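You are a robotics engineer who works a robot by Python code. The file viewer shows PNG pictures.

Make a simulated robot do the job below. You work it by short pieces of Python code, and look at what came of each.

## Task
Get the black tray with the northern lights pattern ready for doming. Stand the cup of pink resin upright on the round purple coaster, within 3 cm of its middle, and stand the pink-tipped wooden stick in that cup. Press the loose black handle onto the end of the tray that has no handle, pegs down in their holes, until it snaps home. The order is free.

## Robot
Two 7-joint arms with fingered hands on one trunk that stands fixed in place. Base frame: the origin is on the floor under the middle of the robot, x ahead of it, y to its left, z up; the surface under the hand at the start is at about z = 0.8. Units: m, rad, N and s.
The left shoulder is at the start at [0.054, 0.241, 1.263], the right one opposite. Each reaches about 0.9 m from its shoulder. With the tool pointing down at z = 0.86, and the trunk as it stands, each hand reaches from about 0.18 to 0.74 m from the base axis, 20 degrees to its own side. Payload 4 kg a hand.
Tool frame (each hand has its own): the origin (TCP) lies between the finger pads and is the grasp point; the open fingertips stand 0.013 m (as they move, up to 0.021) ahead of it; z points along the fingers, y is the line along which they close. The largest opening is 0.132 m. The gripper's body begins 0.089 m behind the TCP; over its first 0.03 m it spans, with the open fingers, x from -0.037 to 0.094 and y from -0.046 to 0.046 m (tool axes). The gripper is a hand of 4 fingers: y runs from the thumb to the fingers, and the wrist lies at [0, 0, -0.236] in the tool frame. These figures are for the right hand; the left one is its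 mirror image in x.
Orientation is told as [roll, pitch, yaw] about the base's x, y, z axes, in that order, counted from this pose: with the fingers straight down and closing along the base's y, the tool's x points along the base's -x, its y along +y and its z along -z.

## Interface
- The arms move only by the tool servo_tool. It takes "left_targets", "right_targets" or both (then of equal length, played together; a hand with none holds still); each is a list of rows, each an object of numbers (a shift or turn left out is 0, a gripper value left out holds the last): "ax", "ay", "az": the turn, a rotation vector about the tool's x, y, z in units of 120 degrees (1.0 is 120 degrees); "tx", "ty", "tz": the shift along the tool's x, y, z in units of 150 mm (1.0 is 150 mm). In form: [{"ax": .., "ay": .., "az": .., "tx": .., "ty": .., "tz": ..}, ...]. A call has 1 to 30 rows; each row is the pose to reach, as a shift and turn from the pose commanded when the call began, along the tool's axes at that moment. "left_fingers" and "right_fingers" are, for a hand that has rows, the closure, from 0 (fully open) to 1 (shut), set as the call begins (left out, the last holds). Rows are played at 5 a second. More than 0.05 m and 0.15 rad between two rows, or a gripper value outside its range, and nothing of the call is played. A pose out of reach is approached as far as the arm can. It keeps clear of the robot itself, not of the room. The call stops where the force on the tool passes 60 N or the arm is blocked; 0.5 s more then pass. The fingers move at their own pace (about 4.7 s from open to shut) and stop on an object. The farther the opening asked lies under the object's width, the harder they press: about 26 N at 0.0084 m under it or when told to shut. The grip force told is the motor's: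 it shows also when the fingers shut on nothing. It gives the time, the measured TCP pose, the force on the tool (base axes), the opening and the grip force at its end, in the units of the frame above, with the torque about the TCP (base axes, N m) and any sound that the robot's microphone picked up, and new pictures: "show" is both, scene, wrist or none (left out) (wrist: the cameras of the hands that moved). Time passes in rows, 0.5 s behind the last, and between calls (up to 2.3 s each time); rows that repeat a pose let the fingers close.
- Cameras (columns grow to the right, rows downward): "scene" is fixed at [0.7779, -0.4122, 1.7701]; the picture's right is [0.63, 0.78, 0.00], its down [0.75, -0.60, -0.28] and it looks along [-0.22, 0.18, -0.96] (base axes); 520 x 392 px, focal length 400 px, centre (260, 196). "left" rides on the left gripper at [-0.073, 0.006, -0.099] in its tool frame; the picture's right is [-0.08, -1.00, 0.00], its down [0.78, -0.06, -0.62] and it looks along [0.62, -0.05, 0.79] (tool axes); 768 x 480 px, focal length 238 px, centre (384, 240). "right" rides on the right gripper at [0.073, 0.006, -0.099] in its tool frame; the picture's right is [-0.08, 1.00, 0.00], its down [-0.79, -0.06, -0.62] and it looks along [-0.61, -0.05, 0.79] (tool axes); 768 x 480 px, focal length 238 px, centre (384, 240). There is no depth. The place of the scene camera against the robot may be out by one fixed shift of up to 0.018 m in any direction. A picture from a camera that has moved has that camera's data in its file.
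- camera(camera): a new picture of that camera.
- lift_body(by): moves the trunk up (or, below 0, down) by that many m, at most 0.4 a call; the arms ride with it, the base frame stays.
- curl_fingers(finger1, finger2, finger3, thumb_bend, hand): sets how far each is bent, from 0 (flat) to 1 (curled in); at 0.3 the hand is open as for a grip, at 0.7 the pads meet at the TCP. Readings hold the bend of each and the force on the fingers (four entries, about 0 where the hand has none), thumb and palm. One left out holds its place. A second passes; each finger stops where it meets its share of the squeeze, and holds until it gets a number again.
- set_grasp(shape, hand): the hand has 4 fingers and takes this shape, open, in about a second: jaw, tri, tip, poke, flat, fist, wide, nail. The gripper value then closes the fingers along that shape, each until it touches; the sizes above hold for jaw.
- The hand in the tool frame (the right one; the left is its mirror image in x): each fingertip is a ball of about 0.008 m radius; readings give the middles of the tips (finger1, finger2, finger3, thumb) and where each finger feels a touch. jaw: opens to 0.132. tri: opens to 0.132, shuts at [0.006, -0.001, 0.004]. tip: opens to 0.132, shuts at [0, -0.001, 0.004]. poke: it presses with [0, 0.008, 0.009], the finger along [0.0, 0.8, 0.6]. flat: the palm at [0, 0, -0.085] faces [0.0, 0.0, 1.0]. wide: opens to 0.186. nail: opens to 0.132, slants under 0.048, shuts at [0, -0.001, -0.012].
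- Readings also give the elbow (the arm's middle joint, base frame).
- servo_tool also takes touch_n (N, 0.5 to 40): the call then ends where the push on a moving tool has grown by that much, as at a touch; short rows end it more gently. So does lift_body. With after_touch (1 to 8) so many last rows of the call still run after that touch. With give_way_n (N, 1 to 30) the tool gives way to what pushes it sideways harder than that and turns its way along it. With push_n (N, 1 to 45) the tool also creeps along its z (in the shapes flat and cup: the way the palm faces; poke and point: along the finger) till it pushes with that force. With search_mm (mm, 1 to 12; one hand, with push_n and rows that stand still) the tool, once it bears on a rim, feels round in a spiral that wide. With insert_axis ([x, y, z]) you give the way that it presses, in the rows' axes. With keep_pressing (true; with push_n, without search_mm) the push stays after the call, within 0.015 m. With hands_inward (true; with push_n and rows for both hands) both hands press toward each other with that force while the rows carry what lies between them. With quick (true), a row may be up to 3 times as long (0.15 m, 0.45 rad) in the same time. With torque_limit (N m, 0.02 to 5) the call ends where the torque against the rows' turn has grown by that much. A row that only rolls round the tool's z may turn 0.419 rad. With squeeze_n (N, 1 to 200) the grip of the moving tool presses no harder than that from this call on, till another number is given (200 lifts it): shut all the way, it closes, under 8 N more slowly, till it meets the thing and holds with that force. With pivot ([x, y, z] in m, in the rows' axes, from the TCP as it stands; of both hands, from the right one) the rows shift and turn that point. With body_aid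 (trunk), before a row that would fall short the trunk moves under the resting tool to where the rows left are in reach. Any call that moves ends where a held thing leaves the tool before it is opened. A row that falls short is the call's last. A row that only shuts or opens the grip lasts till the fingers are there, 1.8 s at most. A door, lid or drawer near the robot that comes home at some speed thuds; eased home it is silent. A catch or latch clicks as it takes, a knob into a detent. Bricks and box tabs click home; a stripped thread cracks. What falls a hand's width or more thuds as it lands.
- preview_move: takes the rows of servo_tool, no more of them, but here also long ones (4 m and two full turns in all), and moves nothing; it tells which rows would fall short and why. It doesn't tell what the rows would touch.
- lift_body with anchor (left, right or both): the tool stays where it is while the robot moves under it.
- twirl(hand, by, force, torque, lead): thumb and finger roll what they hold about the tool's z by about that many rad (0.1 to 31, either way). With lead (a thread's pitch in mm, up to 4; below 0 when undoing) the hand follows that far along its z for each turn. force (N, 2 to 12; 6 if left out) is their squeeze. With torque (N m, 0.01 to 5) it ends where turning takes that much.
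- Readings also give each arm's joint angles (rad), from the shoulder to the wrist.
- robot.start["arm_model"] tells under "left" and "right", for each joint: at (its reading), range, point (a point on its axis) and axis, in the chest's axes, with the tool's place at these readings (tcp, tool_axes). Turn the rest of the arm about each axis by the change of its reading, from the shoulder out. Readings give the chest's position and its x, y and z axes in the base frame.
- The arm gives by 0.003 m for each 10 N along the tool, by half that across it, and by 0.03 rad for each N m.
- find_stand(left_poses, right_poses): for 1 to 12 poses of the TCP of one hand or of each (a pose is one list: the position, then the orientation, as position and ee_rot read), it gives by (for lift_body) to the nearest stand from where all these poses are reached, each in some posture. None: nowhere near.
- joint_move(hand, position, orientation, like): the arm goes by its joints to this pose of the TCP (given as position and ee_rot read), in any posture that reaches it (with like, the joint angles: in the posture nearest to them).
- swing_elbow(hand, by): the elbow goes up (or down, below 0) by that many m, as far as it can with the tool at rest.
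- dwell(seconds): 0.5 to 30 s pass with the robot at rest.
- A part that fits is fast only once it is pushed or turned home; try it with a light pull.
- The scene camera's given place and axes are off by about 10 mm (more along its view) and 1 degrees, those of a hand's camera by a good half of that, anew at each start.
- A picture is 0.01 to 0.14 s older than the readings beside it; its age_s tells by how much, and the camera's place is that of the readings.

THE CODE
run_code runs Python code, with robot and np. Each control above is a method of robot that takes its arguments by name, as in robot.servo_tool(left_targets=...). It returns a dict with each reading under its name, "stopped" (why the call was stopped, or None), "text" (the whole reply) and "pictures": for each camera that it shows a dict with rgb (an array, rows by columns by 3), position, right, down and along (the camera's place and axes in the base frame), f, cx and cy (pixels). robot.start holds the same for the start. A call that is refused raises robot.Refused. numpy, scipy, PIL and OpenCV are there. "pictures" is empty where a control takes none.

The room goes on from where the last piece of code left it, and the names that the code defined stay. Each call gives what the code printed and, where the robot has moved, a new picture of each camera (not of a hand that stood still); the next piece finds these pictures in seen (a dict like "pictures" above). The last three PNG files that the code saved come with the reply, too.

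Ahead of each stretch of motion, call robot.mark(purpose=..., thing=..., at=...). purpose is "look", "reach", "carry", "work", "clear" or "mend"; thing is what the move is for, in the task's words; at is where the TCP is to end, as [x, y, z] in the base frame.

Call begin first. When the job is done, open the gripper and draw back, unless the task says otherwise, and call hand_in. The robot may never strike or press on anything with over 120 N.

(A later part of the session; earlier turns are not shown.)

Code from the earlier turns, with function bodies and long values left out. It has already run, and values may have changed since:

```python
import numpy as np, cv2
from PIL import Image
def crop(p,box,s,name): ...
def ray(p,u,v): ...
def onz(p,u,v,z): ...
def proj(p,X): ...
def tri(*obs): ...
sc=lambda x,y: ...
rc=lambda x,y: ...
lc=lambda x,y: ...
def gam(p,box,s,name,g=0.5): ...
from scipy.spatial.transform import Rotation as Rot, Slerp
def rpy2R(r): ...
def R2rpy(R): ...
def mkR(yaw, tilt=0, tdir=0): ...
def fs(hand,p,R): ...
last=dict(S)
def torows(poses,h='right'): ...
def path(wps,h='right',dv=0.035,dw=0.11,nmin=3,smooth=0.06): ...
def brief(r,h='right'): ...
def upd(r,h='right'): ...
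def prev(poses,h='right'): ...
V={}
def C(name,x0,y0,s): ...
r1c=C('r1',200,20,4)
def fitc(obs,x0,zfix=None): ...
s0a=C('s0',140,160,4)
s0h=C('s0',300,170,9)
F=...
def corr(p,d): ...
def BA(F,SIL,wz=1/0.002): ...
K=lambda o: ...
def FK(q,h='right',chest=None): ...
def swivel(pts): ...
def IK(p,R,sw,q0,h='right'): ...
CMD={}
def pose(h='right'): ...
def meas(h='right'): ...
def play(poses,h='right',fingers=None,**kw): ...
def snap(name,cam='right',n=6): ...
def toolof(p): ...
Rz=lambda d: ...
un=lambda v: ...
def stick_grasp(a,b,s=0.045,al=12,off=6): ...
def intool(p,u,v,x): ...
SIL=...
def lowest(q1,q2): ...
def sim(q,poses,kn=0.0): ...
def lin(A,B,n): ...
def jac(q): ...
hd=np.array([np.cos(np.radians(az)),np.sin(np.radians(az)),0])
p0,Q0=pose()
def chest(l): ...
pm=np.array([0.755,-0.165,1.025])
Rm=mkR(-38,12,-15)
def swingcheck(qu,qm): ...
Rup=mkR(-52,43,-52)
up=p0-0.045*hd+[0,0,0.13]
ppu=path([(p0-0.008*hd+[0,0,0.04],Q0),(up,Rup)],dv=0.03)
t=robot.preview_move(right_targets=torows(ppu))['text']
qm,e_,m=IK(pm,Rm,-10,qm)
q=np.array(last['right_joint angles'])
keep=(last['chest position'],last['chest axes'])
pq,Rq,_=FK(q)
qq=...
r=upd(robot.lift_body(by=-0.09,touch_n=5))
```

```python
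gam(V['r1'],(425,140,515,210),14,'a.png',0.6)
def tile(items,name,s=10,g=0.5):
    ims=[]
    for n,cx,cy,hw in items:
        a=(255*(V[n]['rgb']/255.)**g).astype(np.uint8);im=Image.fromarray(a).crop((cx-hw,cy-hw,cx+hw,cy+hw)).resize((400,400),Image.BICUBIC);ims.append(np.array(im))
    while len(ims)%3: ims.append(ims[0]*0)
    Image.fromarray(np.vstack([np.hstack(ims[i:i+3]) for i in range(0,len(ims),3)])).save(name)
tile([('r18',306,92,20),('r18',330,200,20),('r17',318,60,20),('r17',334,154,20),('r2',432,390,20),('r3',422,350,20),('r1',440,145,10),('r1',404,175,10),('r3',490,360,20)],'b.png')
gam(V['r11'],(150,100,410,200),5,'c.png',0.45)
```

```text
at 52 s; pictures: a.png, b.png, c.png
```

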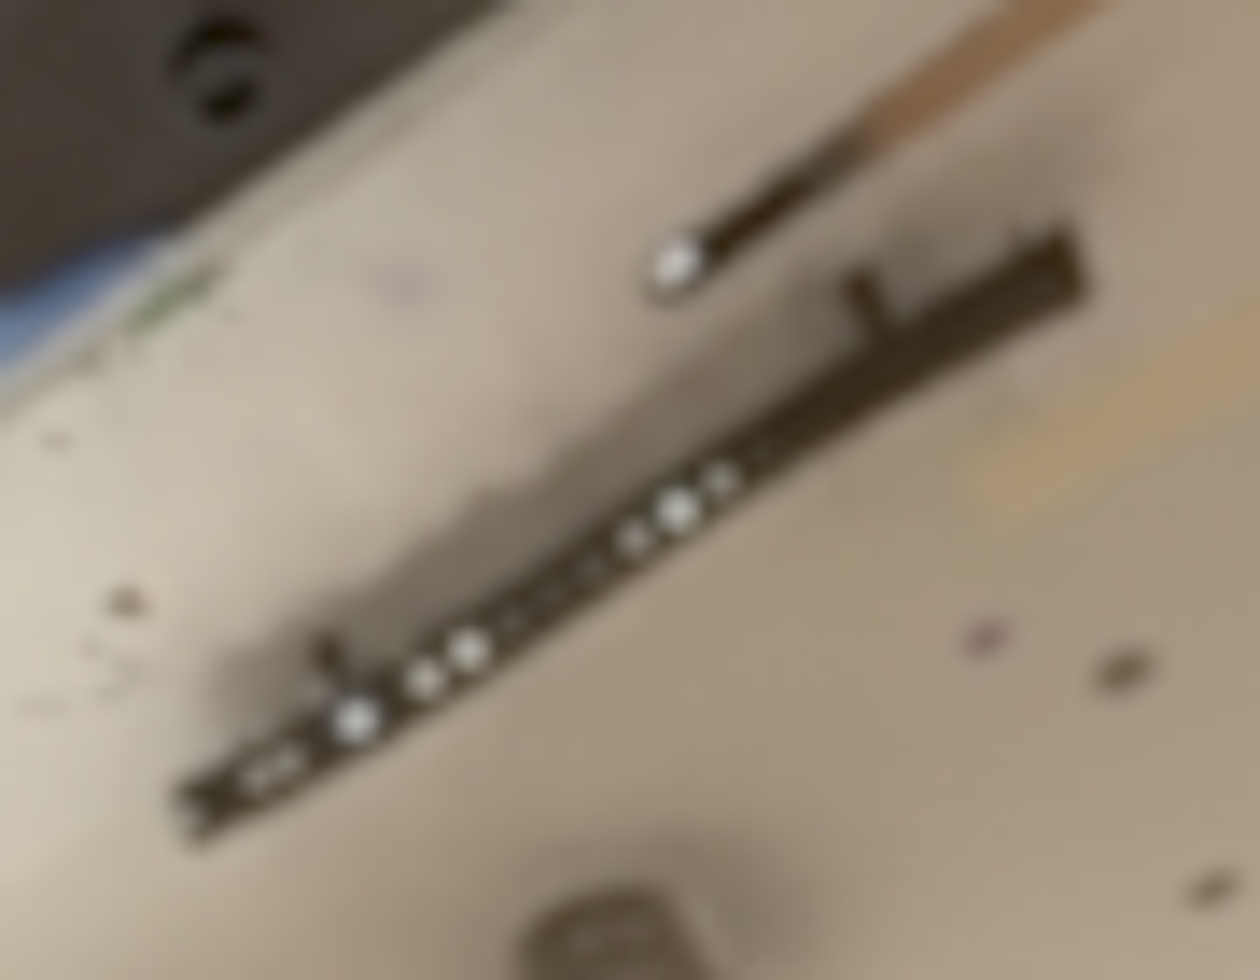

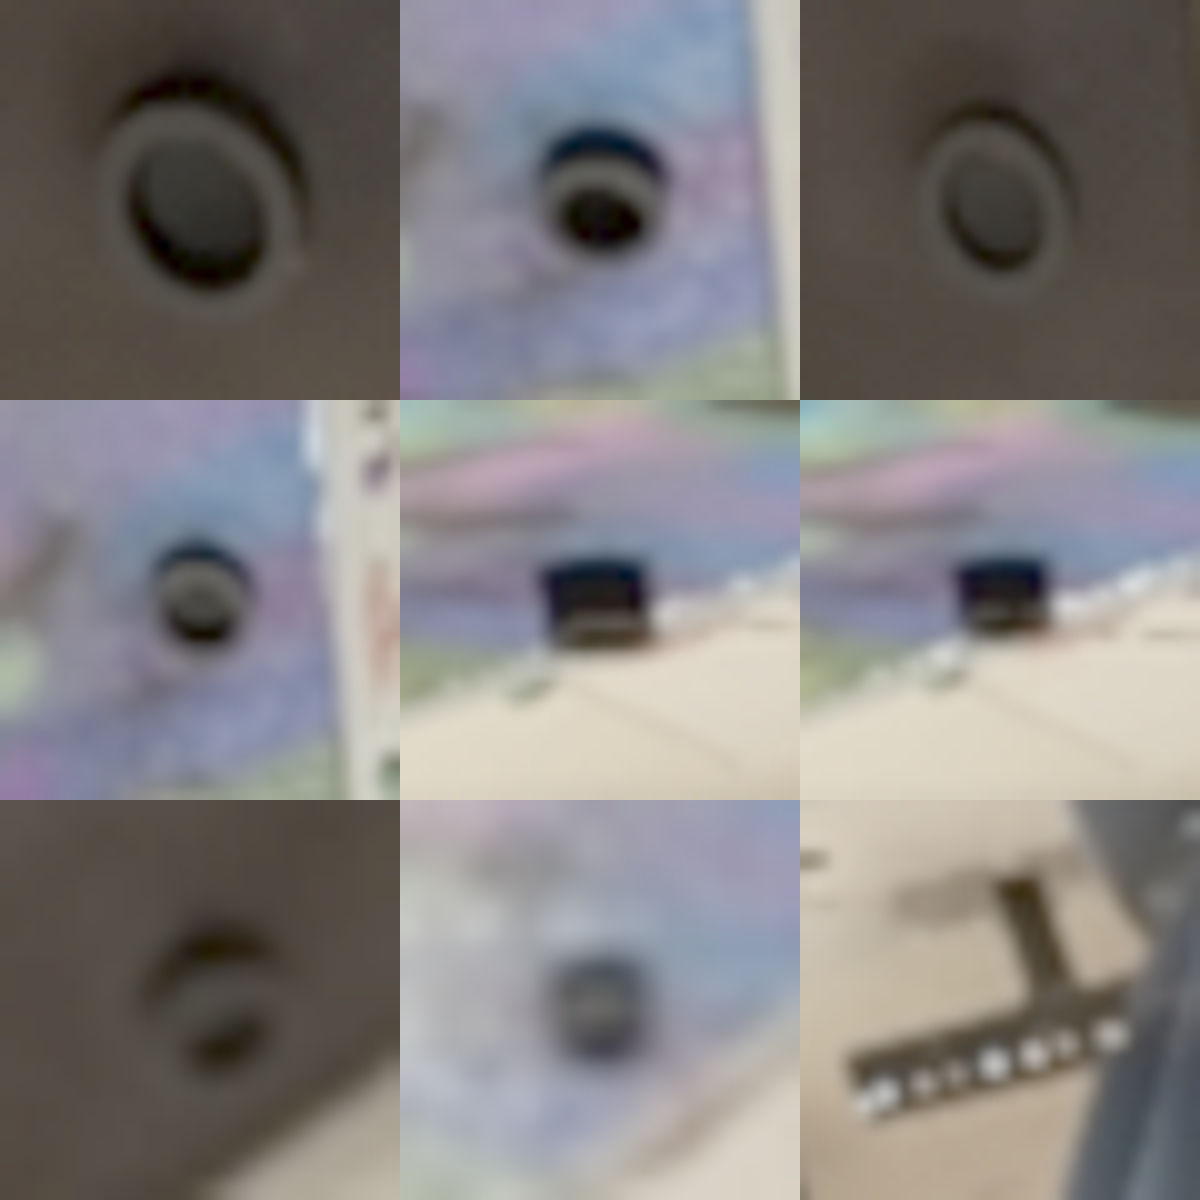

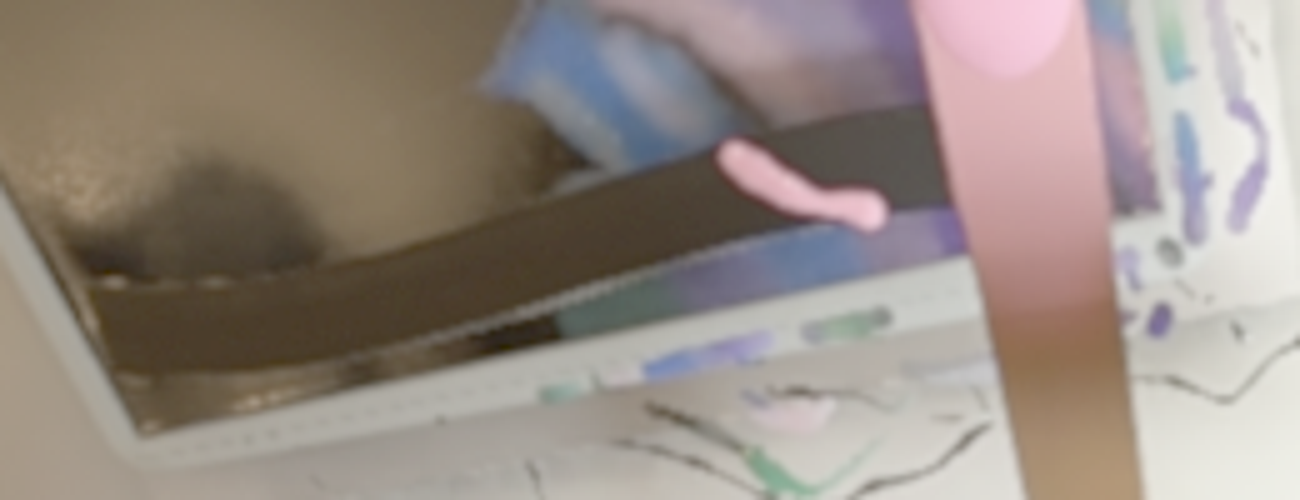

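```python
def T(n,cx,cy,hw,i): return lambda x,y:(V[n],cx-hw+(x-400*(i%3))*hw/200,cy-hw+(y-400*(i//3))*hw/200)
r17c=C('r17',230,0,4);r18c=C('r18',200,0,4);r1h=C('r1',425,140,14);r3h=T('r3',490,360,20,8)
F['hole0']=[T('r18',306,92,20,0)(198,214),T('r17',318,60,20,2)(995,208),T('r1',440,145,10,6)(222,1030),s0h(181,525)]
F['hole1']=[T('r18',330,200,20,1)(601,215),T('r17',334,154,20,3)(200,612),T('r2',432,390,20,4)(603,637),T('r3',422,350,20,5)(1005,622),T('r1',404,175,10,7)(600,1032),s0h(178,870)]
F['c2']+=[r17c(480,750),r18c(598,934)]
F['kdot']+=[r17c(668,507),r18c(835,661)]
F['d1']+=[r17c(1140,115),(V['r18'],570.5,48.5)];F['d2']+=[r17c(1262,46),(V['r18'],614,26)];F['d3']+=[(V['r17'],601,29.5),(V['r18'],681,47.5)]
F['bs1']+=[r17c(717,130),r18c(920,219)]
F['d4']=[s0a(1128,524),r17c(1106,664),r18c(1353,818),r1c(1008,823)]
F['hf']=[s0h(586,858),r17c(762,583),r1h(185,822),r3h(858,1090)]
F['hn']=[s0h(591,311),r1h(1077,258)]
F['pf']=[r1h(328,643),r3h(1018,880),r18c(968,594)]
D,PT=BA(F,SIL)
d=PT['hole1']-PT['hole0'];print('holes',np.linalg.norm(d[:2]),np.degrees(np.arctan2(d[1],d[0])))
for a_,b_ in (('c0','c1'),('c3','c2'),('c0','c3'),('c1','c2'),('hn','hf'),('he0','he1')):
    d=PT[b_]-PT[a_];print(a_,b_,np.linalg.norm(d[:2]).round(4),np.degrees(np.arctan2(d[1],d[0])).round(2))
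print('feet',onz(*K(r1h(858,278)),0.8005),onz(*K(r1h(328,643)),0.8005),onz(*K(r3h(1018,880)),0.8005),'blob',onz(*K(r18c(1065,42)),0.8005),onz(*K(s0h(555,425)),0.8005))
t0=T('r18',306,92,20,0);z=PT['hole0'][2]
print('inner',fitc([K(t0(*w)) for w in [(128,195),(268,235),(185,137),(210,292)]],[.71,-.175,z,.004],z),'outer',fitc([K(t0(*w)) for w in [(98,190),(298,235),(180,103),(215,322)]],[.71,-.175,z,.006],z))
gam(V['r18'],(420,0,520,90),12,'a.png',0.4);gam(V['r18'],(410,90,510,180),12,'b.png',0.4);gam(V['r18'],(0,160,100,260),10,'c.png',0.4)
```

```text
rms 0.8004550176647343 sil [ 0.2 -0.5 -0.5 -0.1  0.4  0.4  0.1 -0.5 -0.6  0.1  0.  -0.3 -0.7  1.2
  0.2 -0.5  0.7 -0.1 -0.2  0.4 -0.4  0.1  0.7  0.4]
[[ 0.0058 -0.0034  0.0115 -0.0002 -0.0002  0.0059]
 [ 0.0013 -0.0005  0.0018  0.0109 -0.0011 -0.007 ]
 [ 0.0054  0.0015 -0.0268  0.0089 -0.0122  0.0068]] [0.00797674 0.00959967]
c0 [ 0.4748 -0.333   0.8138]
c1 [ 0.615  -0.4709  0.8125]
c2 [ 0.8299 -0.264   0.815 ]
c3 [ 0.6865 -0.1211  0.8131]
hole0 [ 0.7104 -0.1749  0.8204]
hole1 [ 0.7809 -0.2381  0.8211]
sl [ 0.5138 -0.5036  0.7997]
st [ 0.593  -0.4326  0.8436]
he1 [ 0.6076 -0.444   0.839 ]
he0 [ 0.5042 -0.3398  0.8348]
gdot [ 0.8239 -0.581   0.7987]
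cloth [ 0.8391 -0.4052  0.8013]
kdot [ 0.8185 -0.1637  0.8003]
d1 [ 0.8284 -0.0184  0.8002]
d2 [0.8364 0.0087 0.7995]
d3 [0.8905 0.0485 0.8   ]
bs0 [ 0.673  -0.0231  0.8009]
bs1 [ 0.758  -0.0976  0.7999]
drip [ 0.6923 -0.4465  0.7987]
mat [ 0.4525 -0.3385  0.8011]
grim [ 0.4193 -0.3973  0.8347]
brim [ 0.4834 -0.463   0.8349]
pdot [ 0.9308 -0.6406  0.7967]
prim [ 0.4462 -0.5698  0.8302]
d4 [ 0.9805 -0.0826  0.7989]
hf [ 0.8475 -0.1531  0.8217]
hn [ 0.7379 -0.0475  0.8209]
pf [ 0.8262 -0.1294  0.8007]
holes 0.09471220236857328 -41.842549358625256
c0 c1 0.1966 -44.53
c3 c2 0.2025 -44.9
c0 c3 0.2995 45.03
c1 c2 0.2983 43.91
hn hf 0.1522 -43.94
he0 he1 0.1468 -45.21
feet [ 0.75635919 -0.06680448  0.8005    ] [ 0.82773645 -0.12938598  0.8005    ] [ 0.826158   -0.12902347  0.8005    ] blob [ 0.75489462 -0.066977    0.8005    ] [ 0.7546304  -0.07008728  0.8005    ]
inner (array([ 0.7098, -0.1745,  1.9194,  0.0047]), array([-0.0001, -0.0001,  0.0001,  0.0001])) outer (array([ 0.7099, -0.1745,  1.9194,  0.0067]), array([-0.0001, -0.0001,  0.0001,  0.0001]))
at 52 s; pictures: a.png, b.png, c.png
```

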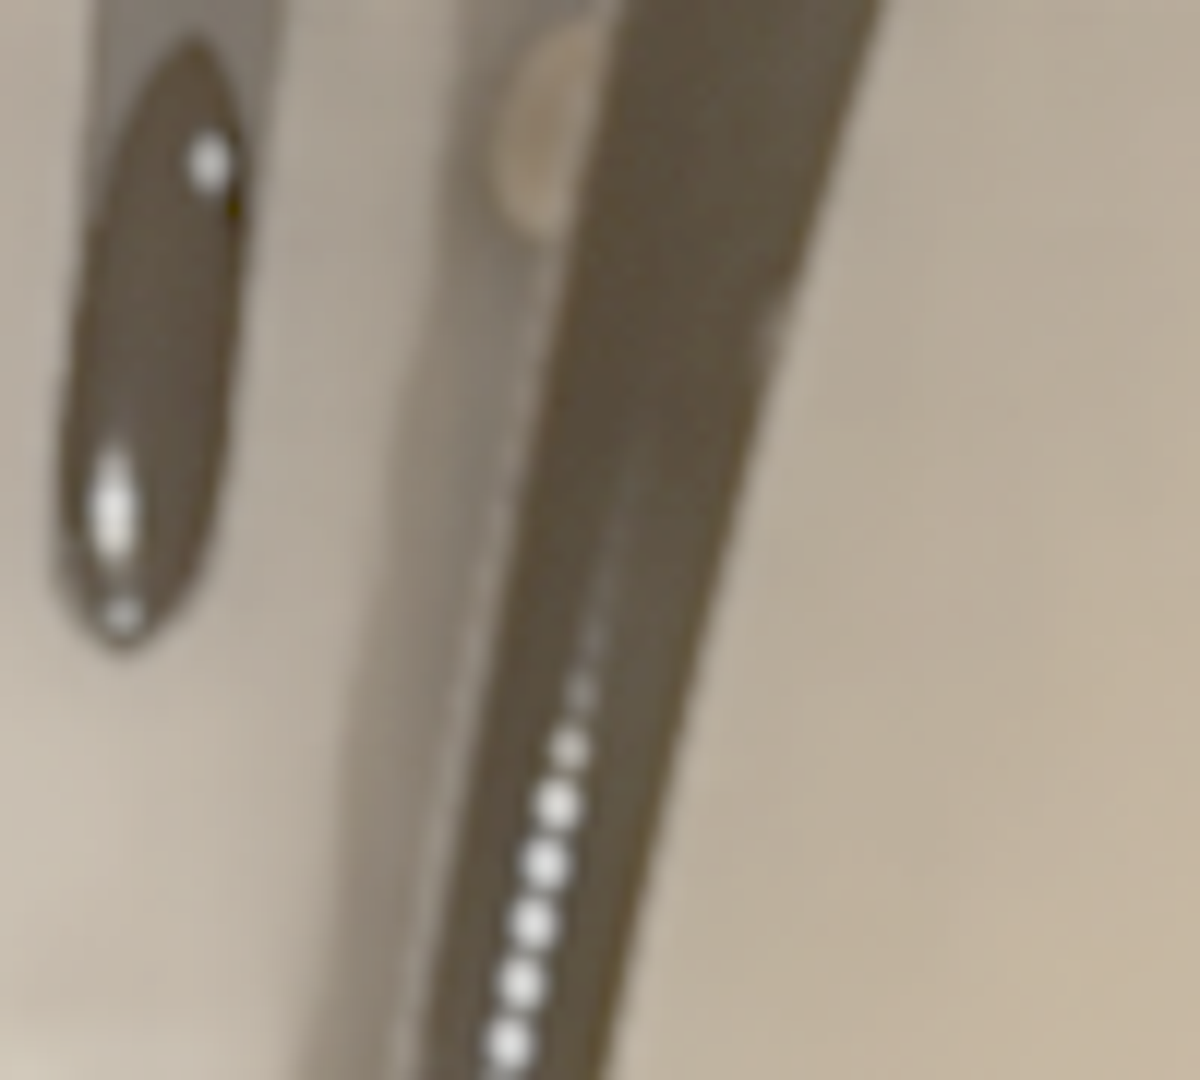

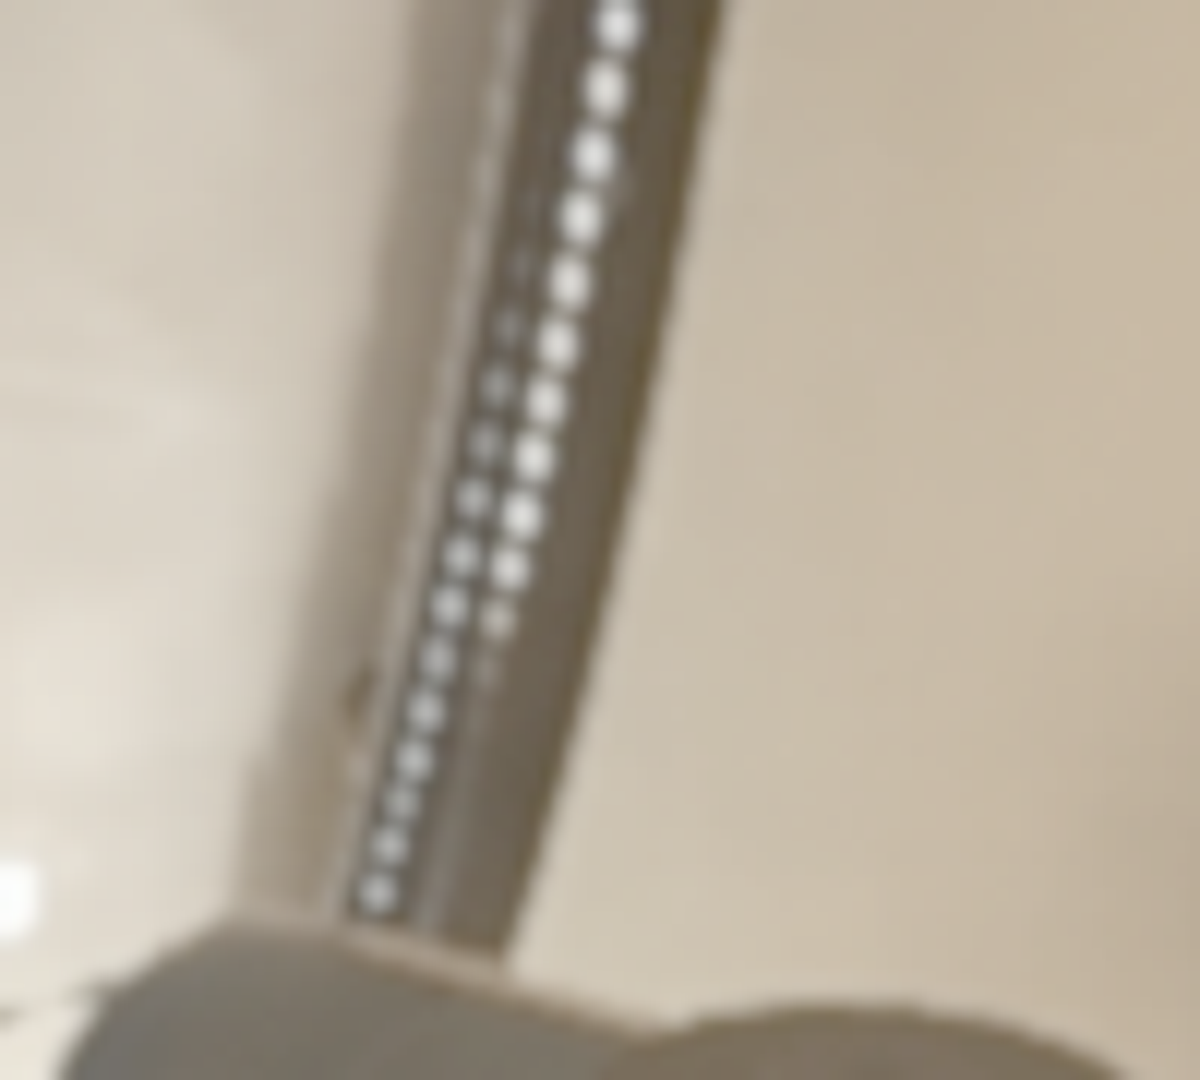

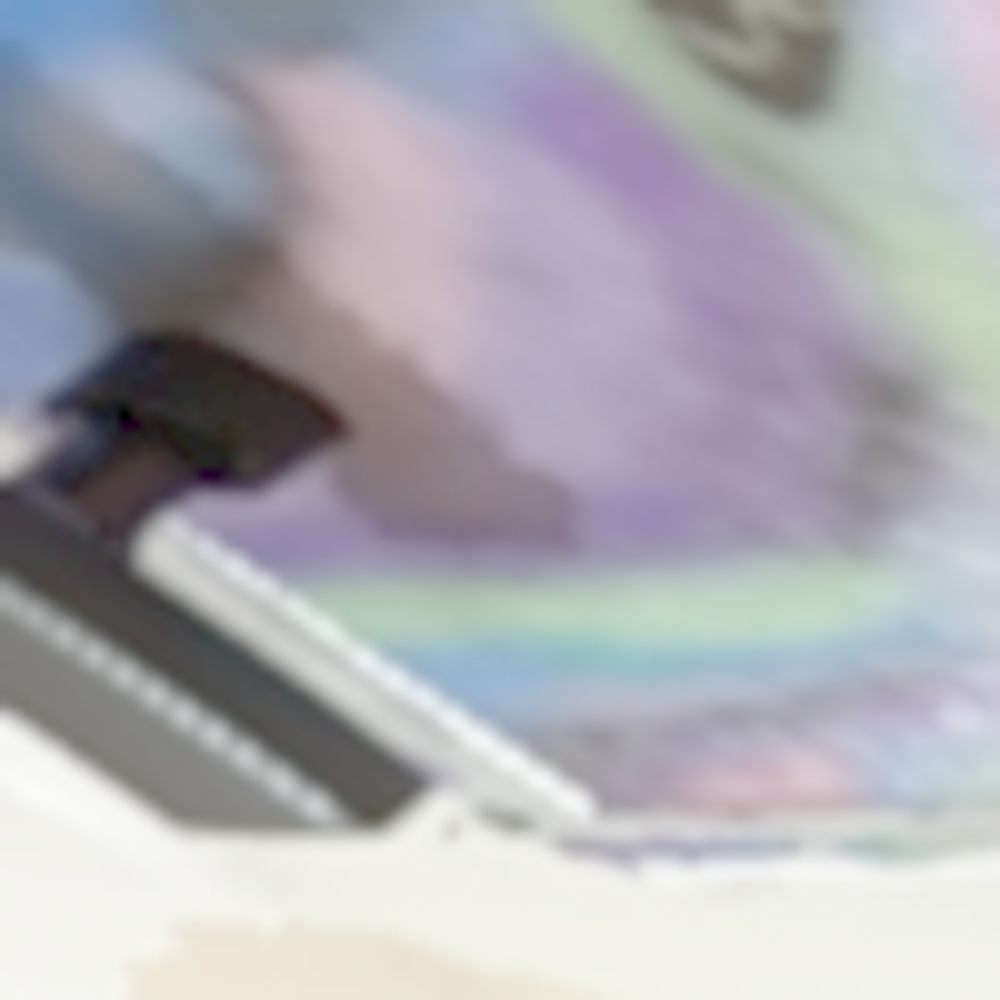

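```python
from scipy.ndimage import map_coordinates
def ortho(n,c,ang,z,L=0.1,W=0.03,res=0.0002,g=0.5):
    p=corr(V[n],D[V[n]['cam']]);e1=np.array([np.cos(np.radians(ang)),np.sin(np.radians(ang)),0]);e2=np.cross([0,0,1],e1)
    s=np.arange(-L,L,res);t=np.arange(W,-W,-res);X=np.r_[c[:2],z]+s[None,:,None]*e1+t[:,None,None]*e2;U=proj(p,X)-0.5
    im=np.stack([map_coordinates(p['rgb'][...,i].astype(float),[U[...,1],U[...,0]],order=3) for i in range(3)],-1).clip(0,255)
    out=np.ascontiguousarray((255*(im/255)**g).astype(np.uint8))
    for a in np.arange(-L,L,0.01):
        for b in np.arange(-W,W,0.01): cv2.circle(out,(int(round((a+L)/res)),int(round((W-b)/res))),1,(255,0,0) if abs(b)<1e-6 or abs(a)<1e-6 else (0,160,0),-1)
    return out,im,s,t
HC=np.array([0.7920,-0.0990])
outs=[]
for n in ('s0','r17','r18'):
    o,im,s,t=ortho(n,HC,-41.8,0.821);outs.append(o);gr=im.mean(2);row=[]
    for a in np.arange(-0.07,0.071,0.01):
        i=np.argmin(abs(s-a));pr=np.percentile(gr[:,i-8:i+9],25,axis=1);m=abs(t)<0.014
        if pr[m].max()<20: row.append(None);continue
        th=(pr[m].min()+np.median(pr[(t>0.012)&(t<0.02)]))/2*0.85;ii=np.where((pr<th)&m)[0]
        row.append((round(a*1e3),round(float(t[ii[0]])*1e3,1),round(float(t[ii[-1]])*1e3,1)) if len(ii) else None)
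    print(n,row)
outs.append(ortho('r8',(PT['he0']+PT['he1'])/2,-41.8,0.836)[0])
Image.fromarray(np.vstack(outs)).save('a.png')
```

```text
s0 [(-70, 9.0, -3.6), (-60, 7.4, -5.0), (-50, 6.4, -5.2), (-40, 5.6, -5.2), (-30, 5.4, -5.6), (-20, 5.4, -5.8), (-10, 5.8, -6.0), (0, 6.0, -6.0), (10, 6.8, -6.2), (20, 7.4, -6.2), (30, 7.2, -6.2), (40, 7.2, -6.8), (50, 6.6, -7.4), (60, 6.2, -7.4), (70, 4.6, -8.6)]
r17 [None, None, None, (-40, 5.6, -6.4), (-30, 5.4, -6.4), (-20, 5.4, -6.0), (-10, 5.4, -6.2), (0, 5.8, -6.2), (10, 6.6, -6.0), (20, 7.0, -6.0), (30, 7.4, -9.2), (40, 7.2, -6.4), (50, 6.8, -7.2), (60, 5.8, -8.0), (70, 4.4, -8.6)]
r18 [None, None, (-50, 6.6, -13.2), (-40, 5.8, -11.0), (-30, 5.6, -10.6), (-20, 5.6, -10.0), (-10, 5.8, -10.2), (0, 6.4, -11.2), (10, 7.0, -10.4), (20, 7.2, -10.6), (30, 7.4, -11.6), (40, 7.2, -12.2), (50, 6.8, -11.8), (60, 10.8, -14.0), None]
at 52 s; pictures: a.png
```

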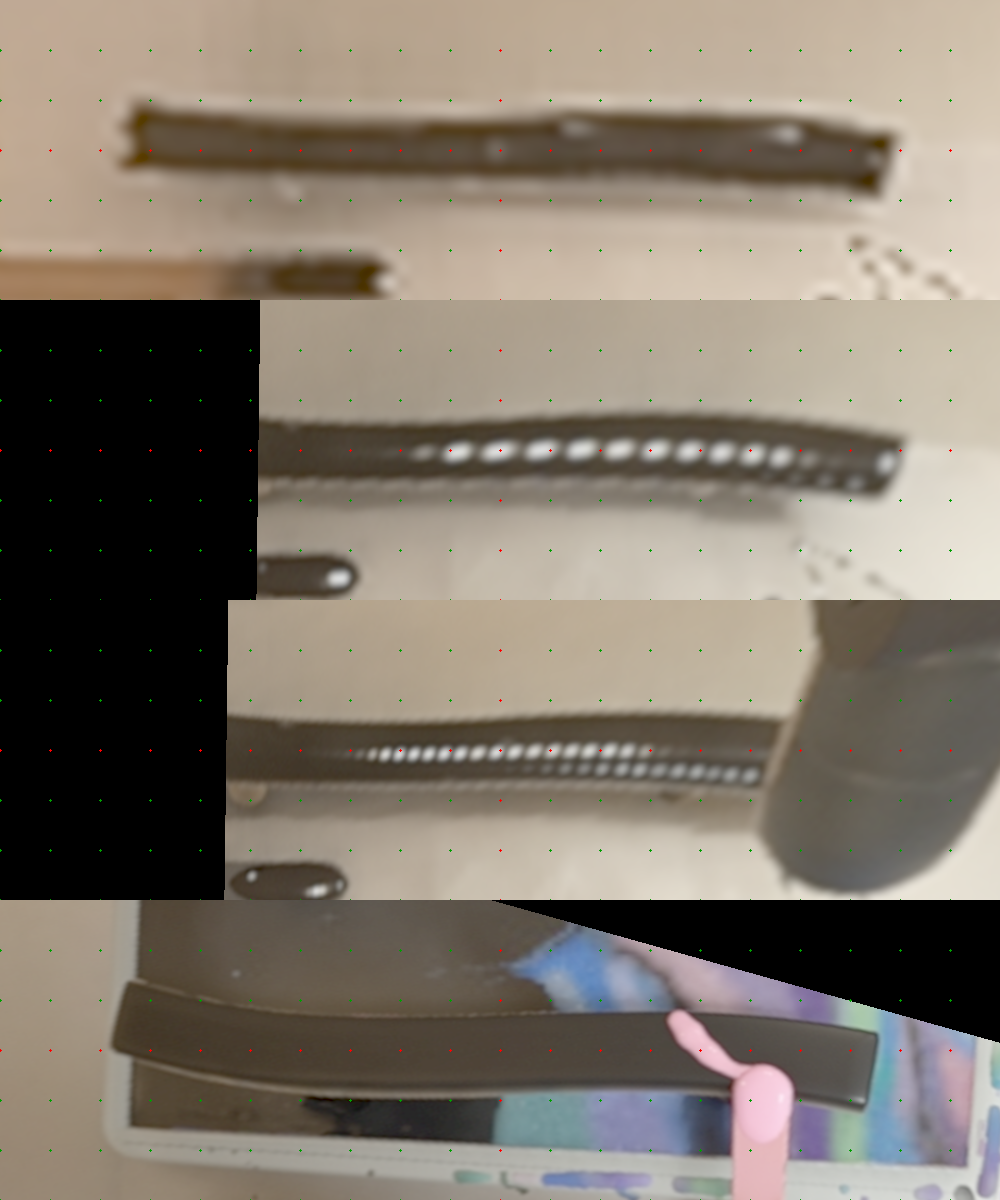

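```python
tp,tR=toolof(V['r18']);mp,mR=meas();CMD['right']=((tp+mp)/2,Rot.from_matrix([tR,mR]).mean().as_matrix())
Rh=mkR(-40.5);hp=np.array([0.7922,-0.0987,0.858])
pp=path([(hp+[-0.002,-0.003,0.018],Rh),(hp,Rh)],dv=0.025)
t=robot.preview_move(right_targets=torows(pp+[(hp-[0,0,.033],Rh),(hp,Rh),(np.array([0.7456,-0.2065,0.86]),Rh),(np.array([0.7456,-0.2065,0.825]),Rh)]))['text'];print(t);assert t.startswith('every')
robot.mark(purpose='reach',thing='loose black handle',at=[0.7922,-0.0987,0.8255])
r=play(pp,fingers=0.75)
snap('r19');gam(V['r19'],(230,40,510,330),4,'a.png',0.6)
```

```text
every row is in reach
right fingertips at the last pose, as now bent (base frame): [[0.746, -0.17, 0.819], [0.764, -0.185, 0.82], [0.781, -0.2, 0.82], [0.727, -0.228, 0.821]]
stopped: None clock 53.7
  position [0.7912, -0.1003, 0.858]
  ee_rot [0.002, -0.003, -0.705]
  contact_force [-0.2, 0.3, -0.2]
  moment [0.01, -0.02, 0.02]
  gripper_width 0.0338
  grip_force 0.1
  bend [0.6, 0.6, 0.6, 0.6]
  finger forces [0.0, 0.1, 0.0, 0.1, 0.1, 0.0]
  fingertips [[0.0223, 0.0239, 0.0049], [0.0005, 0.0241, 0.0042], [-0.0232, 0.0252, 0.0046], [-0.0003, -0.026, 0.0035]]
  joint angles [2.344, -0.199, 0.105, 0.569, -0.035, -1.332, -0.635]
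  elbow [0.4824, -0.1712, 1.1389]
  + right joints allow a turn about the tool's z of [2.269, -2.443]
  + stops so far 1, the hardest at 75 N
at 54 s; pictures: scene, right, a.png
```

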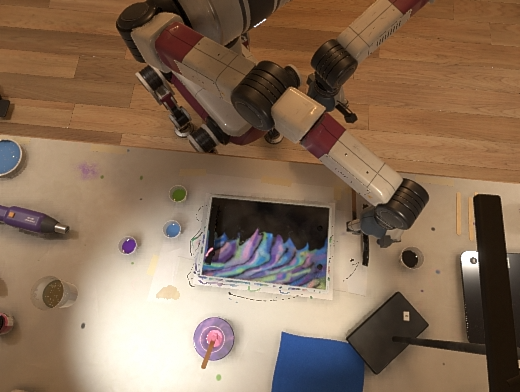

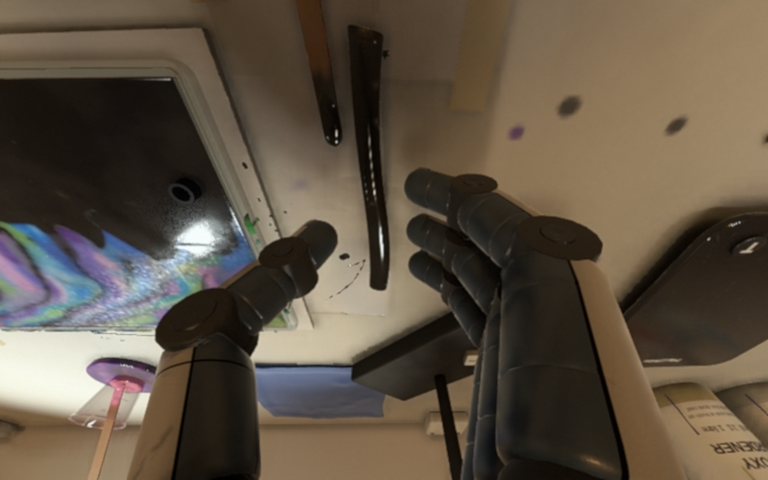

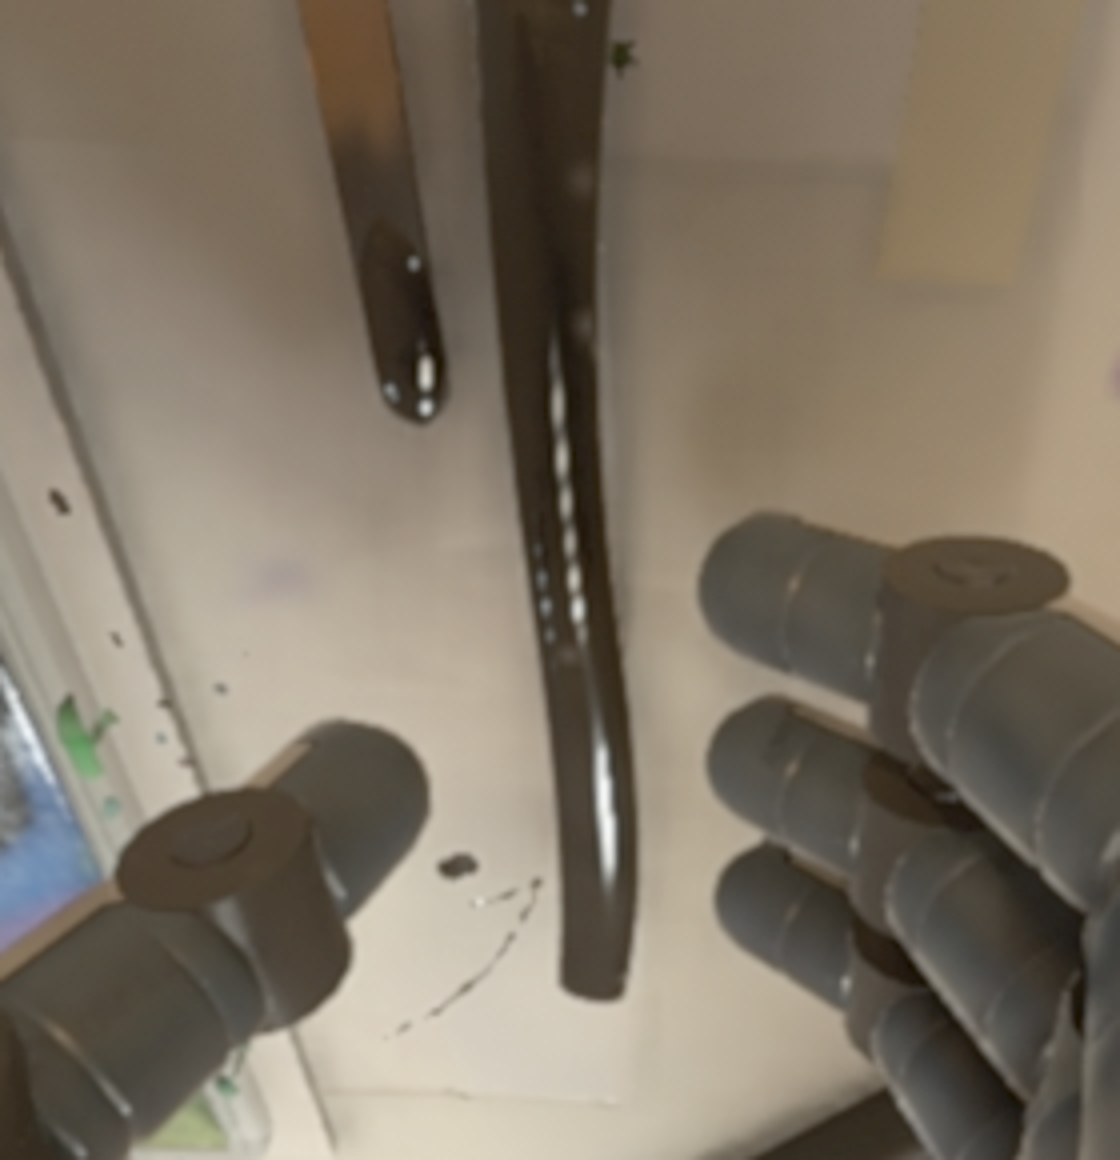

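```python
snap('r19');r19c=C('r19',230,40,4);r19f=C('r19',0,0,1);tp,tR=toolof(V['r19']);print(tp,R2rpy(tR))
tile([('r19',365,35,25),('r19',379,285,20),('r19',183,191,25)],'b.png')
F['hf'].append(r19c(592,999));F['hn'].append(r19f(365.5,28));F['kdot'].append(r19c(458,865));F['bs1'].append(r19c(422,424));F['d1'].append(r19f(516.5,133));F['d2'].append(r19f(569.5,106));F['d3'].append(r19f(676.5,126));F['c3'].append(r19f(173.5,77.5));F['hole0'].append(r19f(181,193.5))
D,PT=BA(F,SIL)
outs=[]
for n in ('r17','r19'):
    outs.append(ortho(n,HC,-41.8,0.821)[0])
Image.fromarray(np.vstack(outs)).save('a.png')
for k in ('hn','hf','pf'): print(k,np.round(tR.T@(PT[k]-tp),4))
# bar's top and bottom over the far peg, from the low side view
k3=corr(V['r3'],D['r'])
for z in (0.80,0.815,0.818,0.821,0.824): print(z,np.round((proj(k3,[0.827-0.004,-0.1292-0.0045,z])-[470,340])*10+[800,800]),np.round((proj(k3,[0.827+0.003,-0.1292+0.0035,z])-[470,340])*10+[800,800]))
```

```text
[ 0.79075216 -0.09954907  0.85984842] [ 0.00162315 -0.00351514 -0.70597154]
rms 0.8530690693831021 sil [ 0.3 -0.7 -0.7 -0.2  0.4  0.4  0.1 -0.5 -0.5  0.1 -0.1 -0.4 -0.7  1.2
  0.1 -0.7  1.   0.  -0.4  0.8 -0.3 -0.   0.7  0.7]
[[ 0.0055 -0.0031  0.0112  0.0006  0.0013  0.005 ]
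 [ 0.0013  0.0002  0.0015  0.0113 -0.0016 -0.0074]
 [ 0.0034  0.0021 -0.0262  0.0101 -0.0105  0.005 ]] [0.00795311 0.00939794]
c0 [ 0.4747 -0.333   0.814 ]
c1 [ 0.6148 -0.4705  0.8127]
c2 [ 0.8296 -0.2637  0.8153]
c3 [ 0.6843 -0.1214  0.815 ]
hole0 [ 0.7093 -0.1746  0.8222]
hole1 [ 0.7806 -0.2379  0.8214]
sl [ 0.5137 -0.5034  0.7999]
st [ 0.5928 -0.4324  0.8439]
he1 [ 0.6073 -0.4437  0.8395]
he0 [ 0.5039 -0.3397  0.8353]
gdot [ 0.8232 -0.5801  0.7995]
cloth [ 0.8385 -0.4046  0.8017]
kdot [ 0.8175 -0.1633  0.8008]
d1 [ 0.8275 -0.018   0.8003]
d2 [0.8356 0.0092 0.7995]
d3 [0.8896 0.0492 0.8001]
bs0 [ 0.672  -0.023   0.8014]
bs1 [ 0.7569 -0.0977  0.8016]
drip [ 0.6918 -0.4461  0.7992]
mat [ 0.4523 -0.3383  0.8014]
grim [ 0.419  -0.3973  0.8348]
brim [ 0.4832 -0.4627  0.8352]
pdot [ 0.9293 -0.639   0.7979]
prim [ 0.4462 -0.5696  0.8305]
d4 [ 0.9794 -0.0822  0.7996]
hf [ 0.8464 -0.1533  0.8234]
hn [ 0.7359 -0.0467  0.822 ]
pf [ 0.8258 -0.1292  0.801 ]
hn [0.0762 0.0046 0.0376]
hf [-0.0771 -0.0048  0.0367]
pf [-0.0457  0.0001  0.059 ]
0.8 [988. 868.] [1027.  886.]
0.815 [1025.  979.] [1065.  996.]
0.818 [1033. 1001.] [1072. 1018.]
0.821 [1040. 1025.] [1080. 1041.]
0.824 [1048. 1048.] [1088. 1065.]
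at 54 s; pictures: b.png, a.png
```

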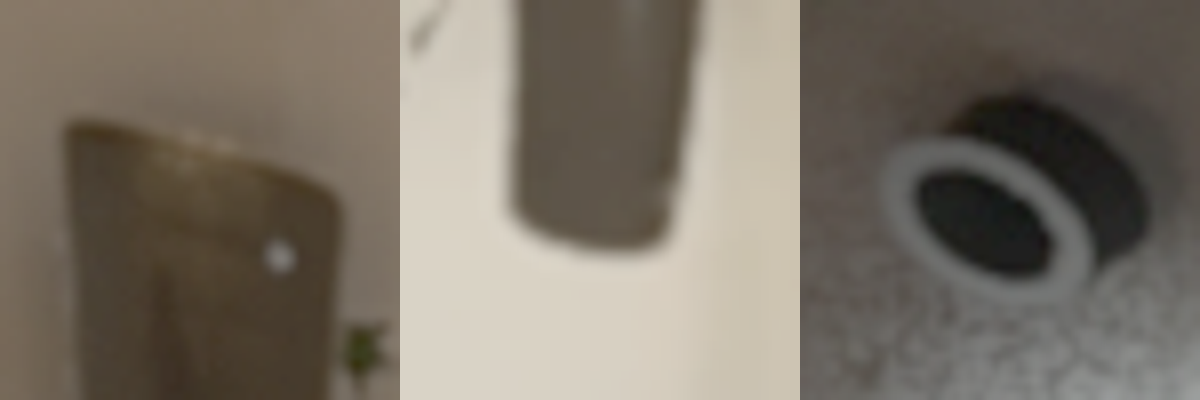

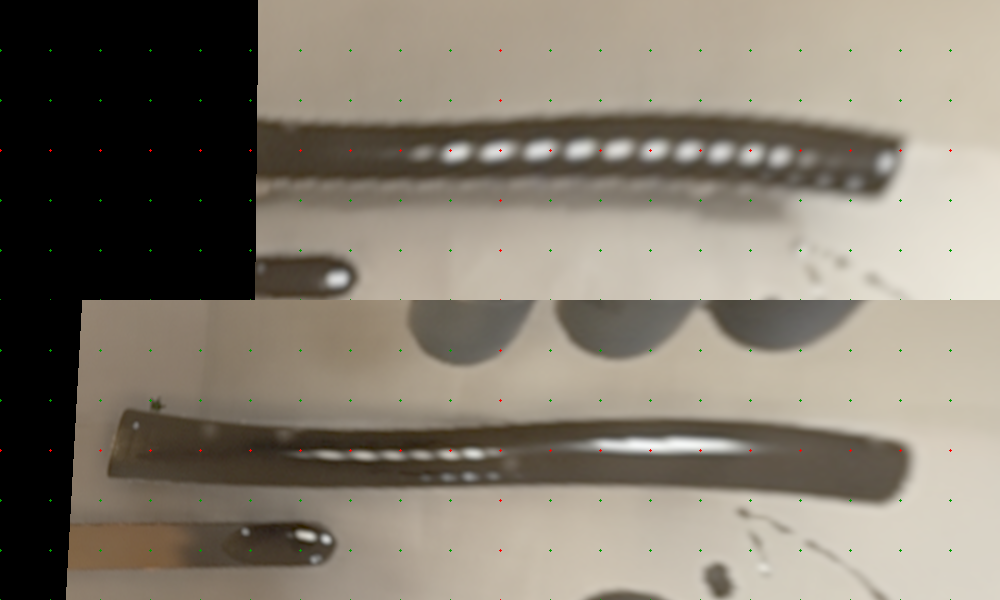

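```python
mp,mR=meas();p0=(tp+mp)/2;CMD['right']=(p0,tR)
Rh=mkR(-40.5);g=p0+tR@np.array([-0.0004,0.0003,0]);g[2]=0.8257
r=play(path([(g,Rh)],dv=0.014),fingers=0.81)
snap('r20');gam(V['r20'],(230,20,510,350),3,'b.png',0.6)
assert max(r['right_finger forces'])<0.5 and not r['stopped']
r=play([(g,Rh)]*5,fingers=1.0,squeeze_n=7)
snap('r21');gam(V['r21'],(230,20,510,350),3,'a.png',0.6)
```

```text
stopped: None clock 55.5
  position [0.7923, -0.0978, 0.8244]
  ee_rot [0.002, -0.003, -0.705]
  contact_force [-0.5, -0.2, 0.1]
  moment [-0.03, -0.01, -0.02]
  gripper_width 0.025
  grip_force 0.1
  bend [0.63, 0.63, 0.62, 0.62]
  finger forces [0.0, 0.1, 0.0, 0.0, 0.0, 0.1]
  fingertips [[0.0229, 0.0203, 0.0044], [0.0001, 0.0201, 0.0053], [-0.0233, 0.0206, 0.0052], [0.0001, -0.0215, 0.0031]]
  joint angles [2.295, -0.201, 0.099, 0.576, -0.042, -1.276, -0.634]
  elbow [0.4902, -0.1711, 1.1243]
  + right joints allow a turn about the tool's z of [2.269, -2.443]
  + stops so far 1, the hardest at 75 N
stopped: None clock 57.7
  position [0.7918, -0.0972, 0.8252]
  ee_rot [0.002, -0.003, -0.705]
  contact_force [-0.2, 0.9, 0.5]
  moment [0.03, 0.0, 0.0]
  gripper_width 0.0084
  grip_force 6.8
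  bend [0.68, 0.68, 0.68, 0.67]
  finger forces [2.6, 2.0, 2.9, 0.0, 7.7, 0.1]
  fingertips [[0.0225, 0.0125, 0.0041], [-0.0004, 0.0109, 0.0045], [-0.0227, 0.0102, 0.0065], [0.0004, -0.0159, 0.0047]]
  joint angles [2.3, -0.202, 0.099, 0.585, -0.04, -1.272, -0.632]
  elbow [0.4876, -0.1706, 1.1252]
  + right_mean force [0.05, -0.07, 0.15]
  + right_touch [[0.0228, 0.0051, 0.0051], [0.0001, 0.0051, 0.0047], [-0.0232, 0.0044, 0.0061], [0.0001, -0.008, 0.0047]]
  + right joints allow a turn about the tool's z of [2.269, -2.443]
  + stops so far 1, the hardest at 75 N
at 58 s; pictures: scene, right, b.png, a.png
```

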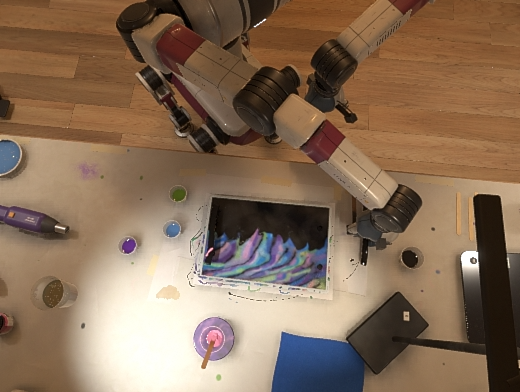

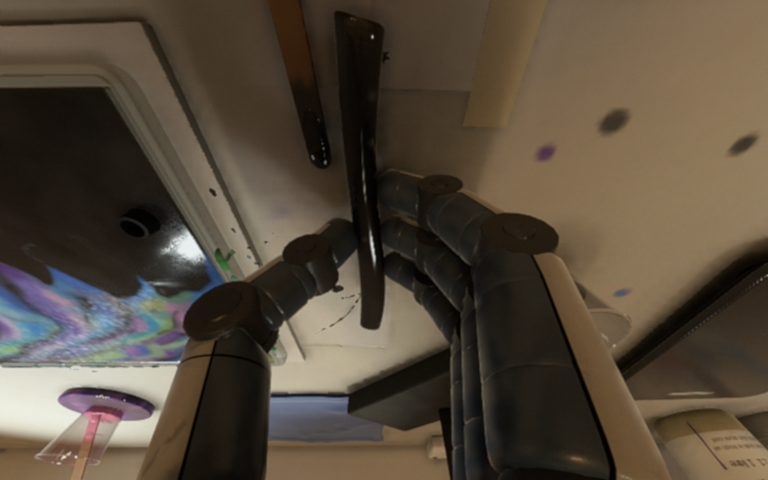

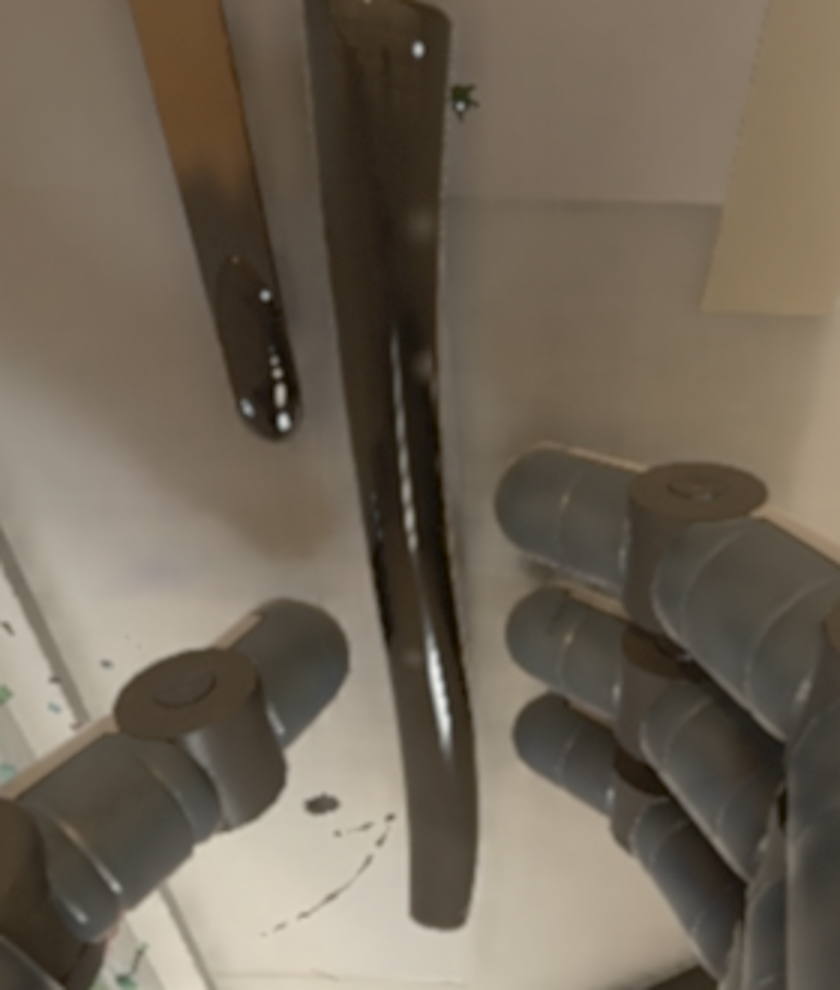

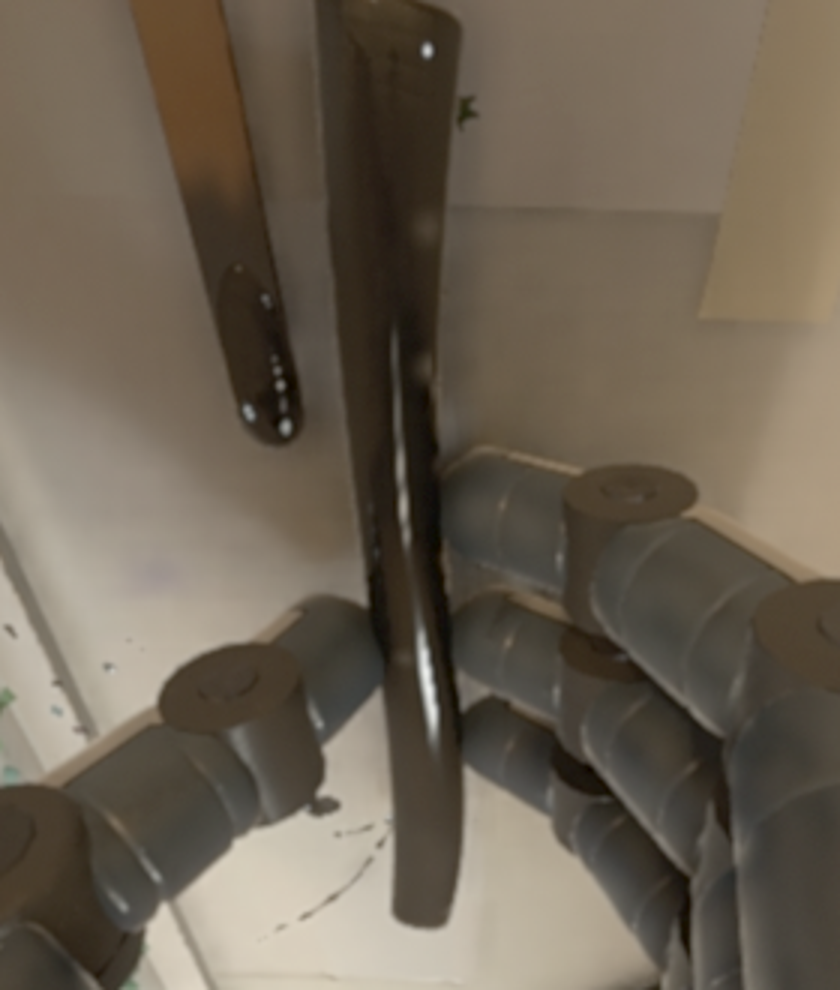

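```python
def toolortho(n,z,L=0.09,W=0.03,res=0.0002,g=0.45):
    p=corr(V[n],D['r']);tp,tR=toolof(V[n])
    s=np.arange(L,-L,-res);t=np.arange(W,-W,-res);X=tp+z*tR[:,2]+s[None,:,None]*tR[:,0]+t[:,None,None]*tR[:,1];U=proj(p,X)-0.5
    im=np.stack([map_coordinates(p['rgb'][...,i].astype(float),[U[...,1],U[...,0]],order=3) for i in range(3)],-1).clip(0,255)
    out=np.ascontiguousarray((255*(im/255)**g).astype(np.uint8))
    for a in np.arange(-L,L,0.01):
        for b in np.arange(-W,W,0.01): cv2.circle(out,(int(round((L-a)/res)),int(round((W-b)/res))),1,(255,0,0) if abs(b)<1e-6 or abs(a)<1e-6 else (0,200,0),-1)
    return out
def tz(p,u,v,z):
    k=corr(p,D['r']);tp,tR=toolof(p);o,d=ray(k,u,v);o=tR.T@(o-tp);d=tR.T@d;return o+d*(z-o[2])/d[2]
HM=(PT['hole0']+PT['hole1'])/2
Ri=mkR(-38.6);stop=np.r_[HM[:2],0.857]+0.017*Ri[:,1]
p0,Q0=pose()
pp=path([(p0+[0,-0.002,0.028],Q0),((p0+stop)/2*[1,1,0]+[0,0,0.868],mkR(-39.5)),(stop,Ri)],dv=0.018)
robot.mark(purpose='carry',thing='loose black handle',at=[float(HM[0]),float(HM[1]),0.846])
r=play(pp,fingers=1.0,squeeze_n=18)
snap('r22');gam(V['r22'],(230,0,510,350),3,'a.png',0.5)
Image.fromarray(np.vstack([toolortho('r20',0.003),toolortho('r21',0.003),toolortho('r22',0.003),toolortho('r22',0.036)])).save('b.png')
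```

```text
stopped: None clock 60.1
  position [0.7575, -0.1892, 0.8555]
  ee_rot [0.001, 0.003, -0.673]
  contact_force [-0.7, 0.4, -0.7]
  moment [0.0, 0.0, 0.01]
  gripper_width 0.0085
  grip_force 17.6
  bend [0.68, 0.69, 0.69, 0.66]
  finger forces [6.1, 4.7, 6.4, 0.1, 17.3, 0.1]
  fingertips [[0.0229, 0.0104, 0.0049], [-0.0004, 0.0109, 0.0045], [-0.0227, 0.0102, 0.0065], [0.0006, -0.0151, 0.0028]]
  joint angles [2.562, -0.042, 0.098, 1.037, -0.066, -1.094, -0.78]
  elbow [0.4687, -0.2245, 1.2116]
  + right_touch [[0.0226, 0.0051, 0.0048], [0.0, 0.0048, 0.0054], [-0.0235, 0.0045, 0.0052], [-0.0004, -0.0073, 0.0031]]
  + right joints allow a turn about the tool's z of [2.443, -2.618]
  + stops so far 1, the hardest at 75 N
at 60 s; pictures: scene, right, a.png, b.png
```

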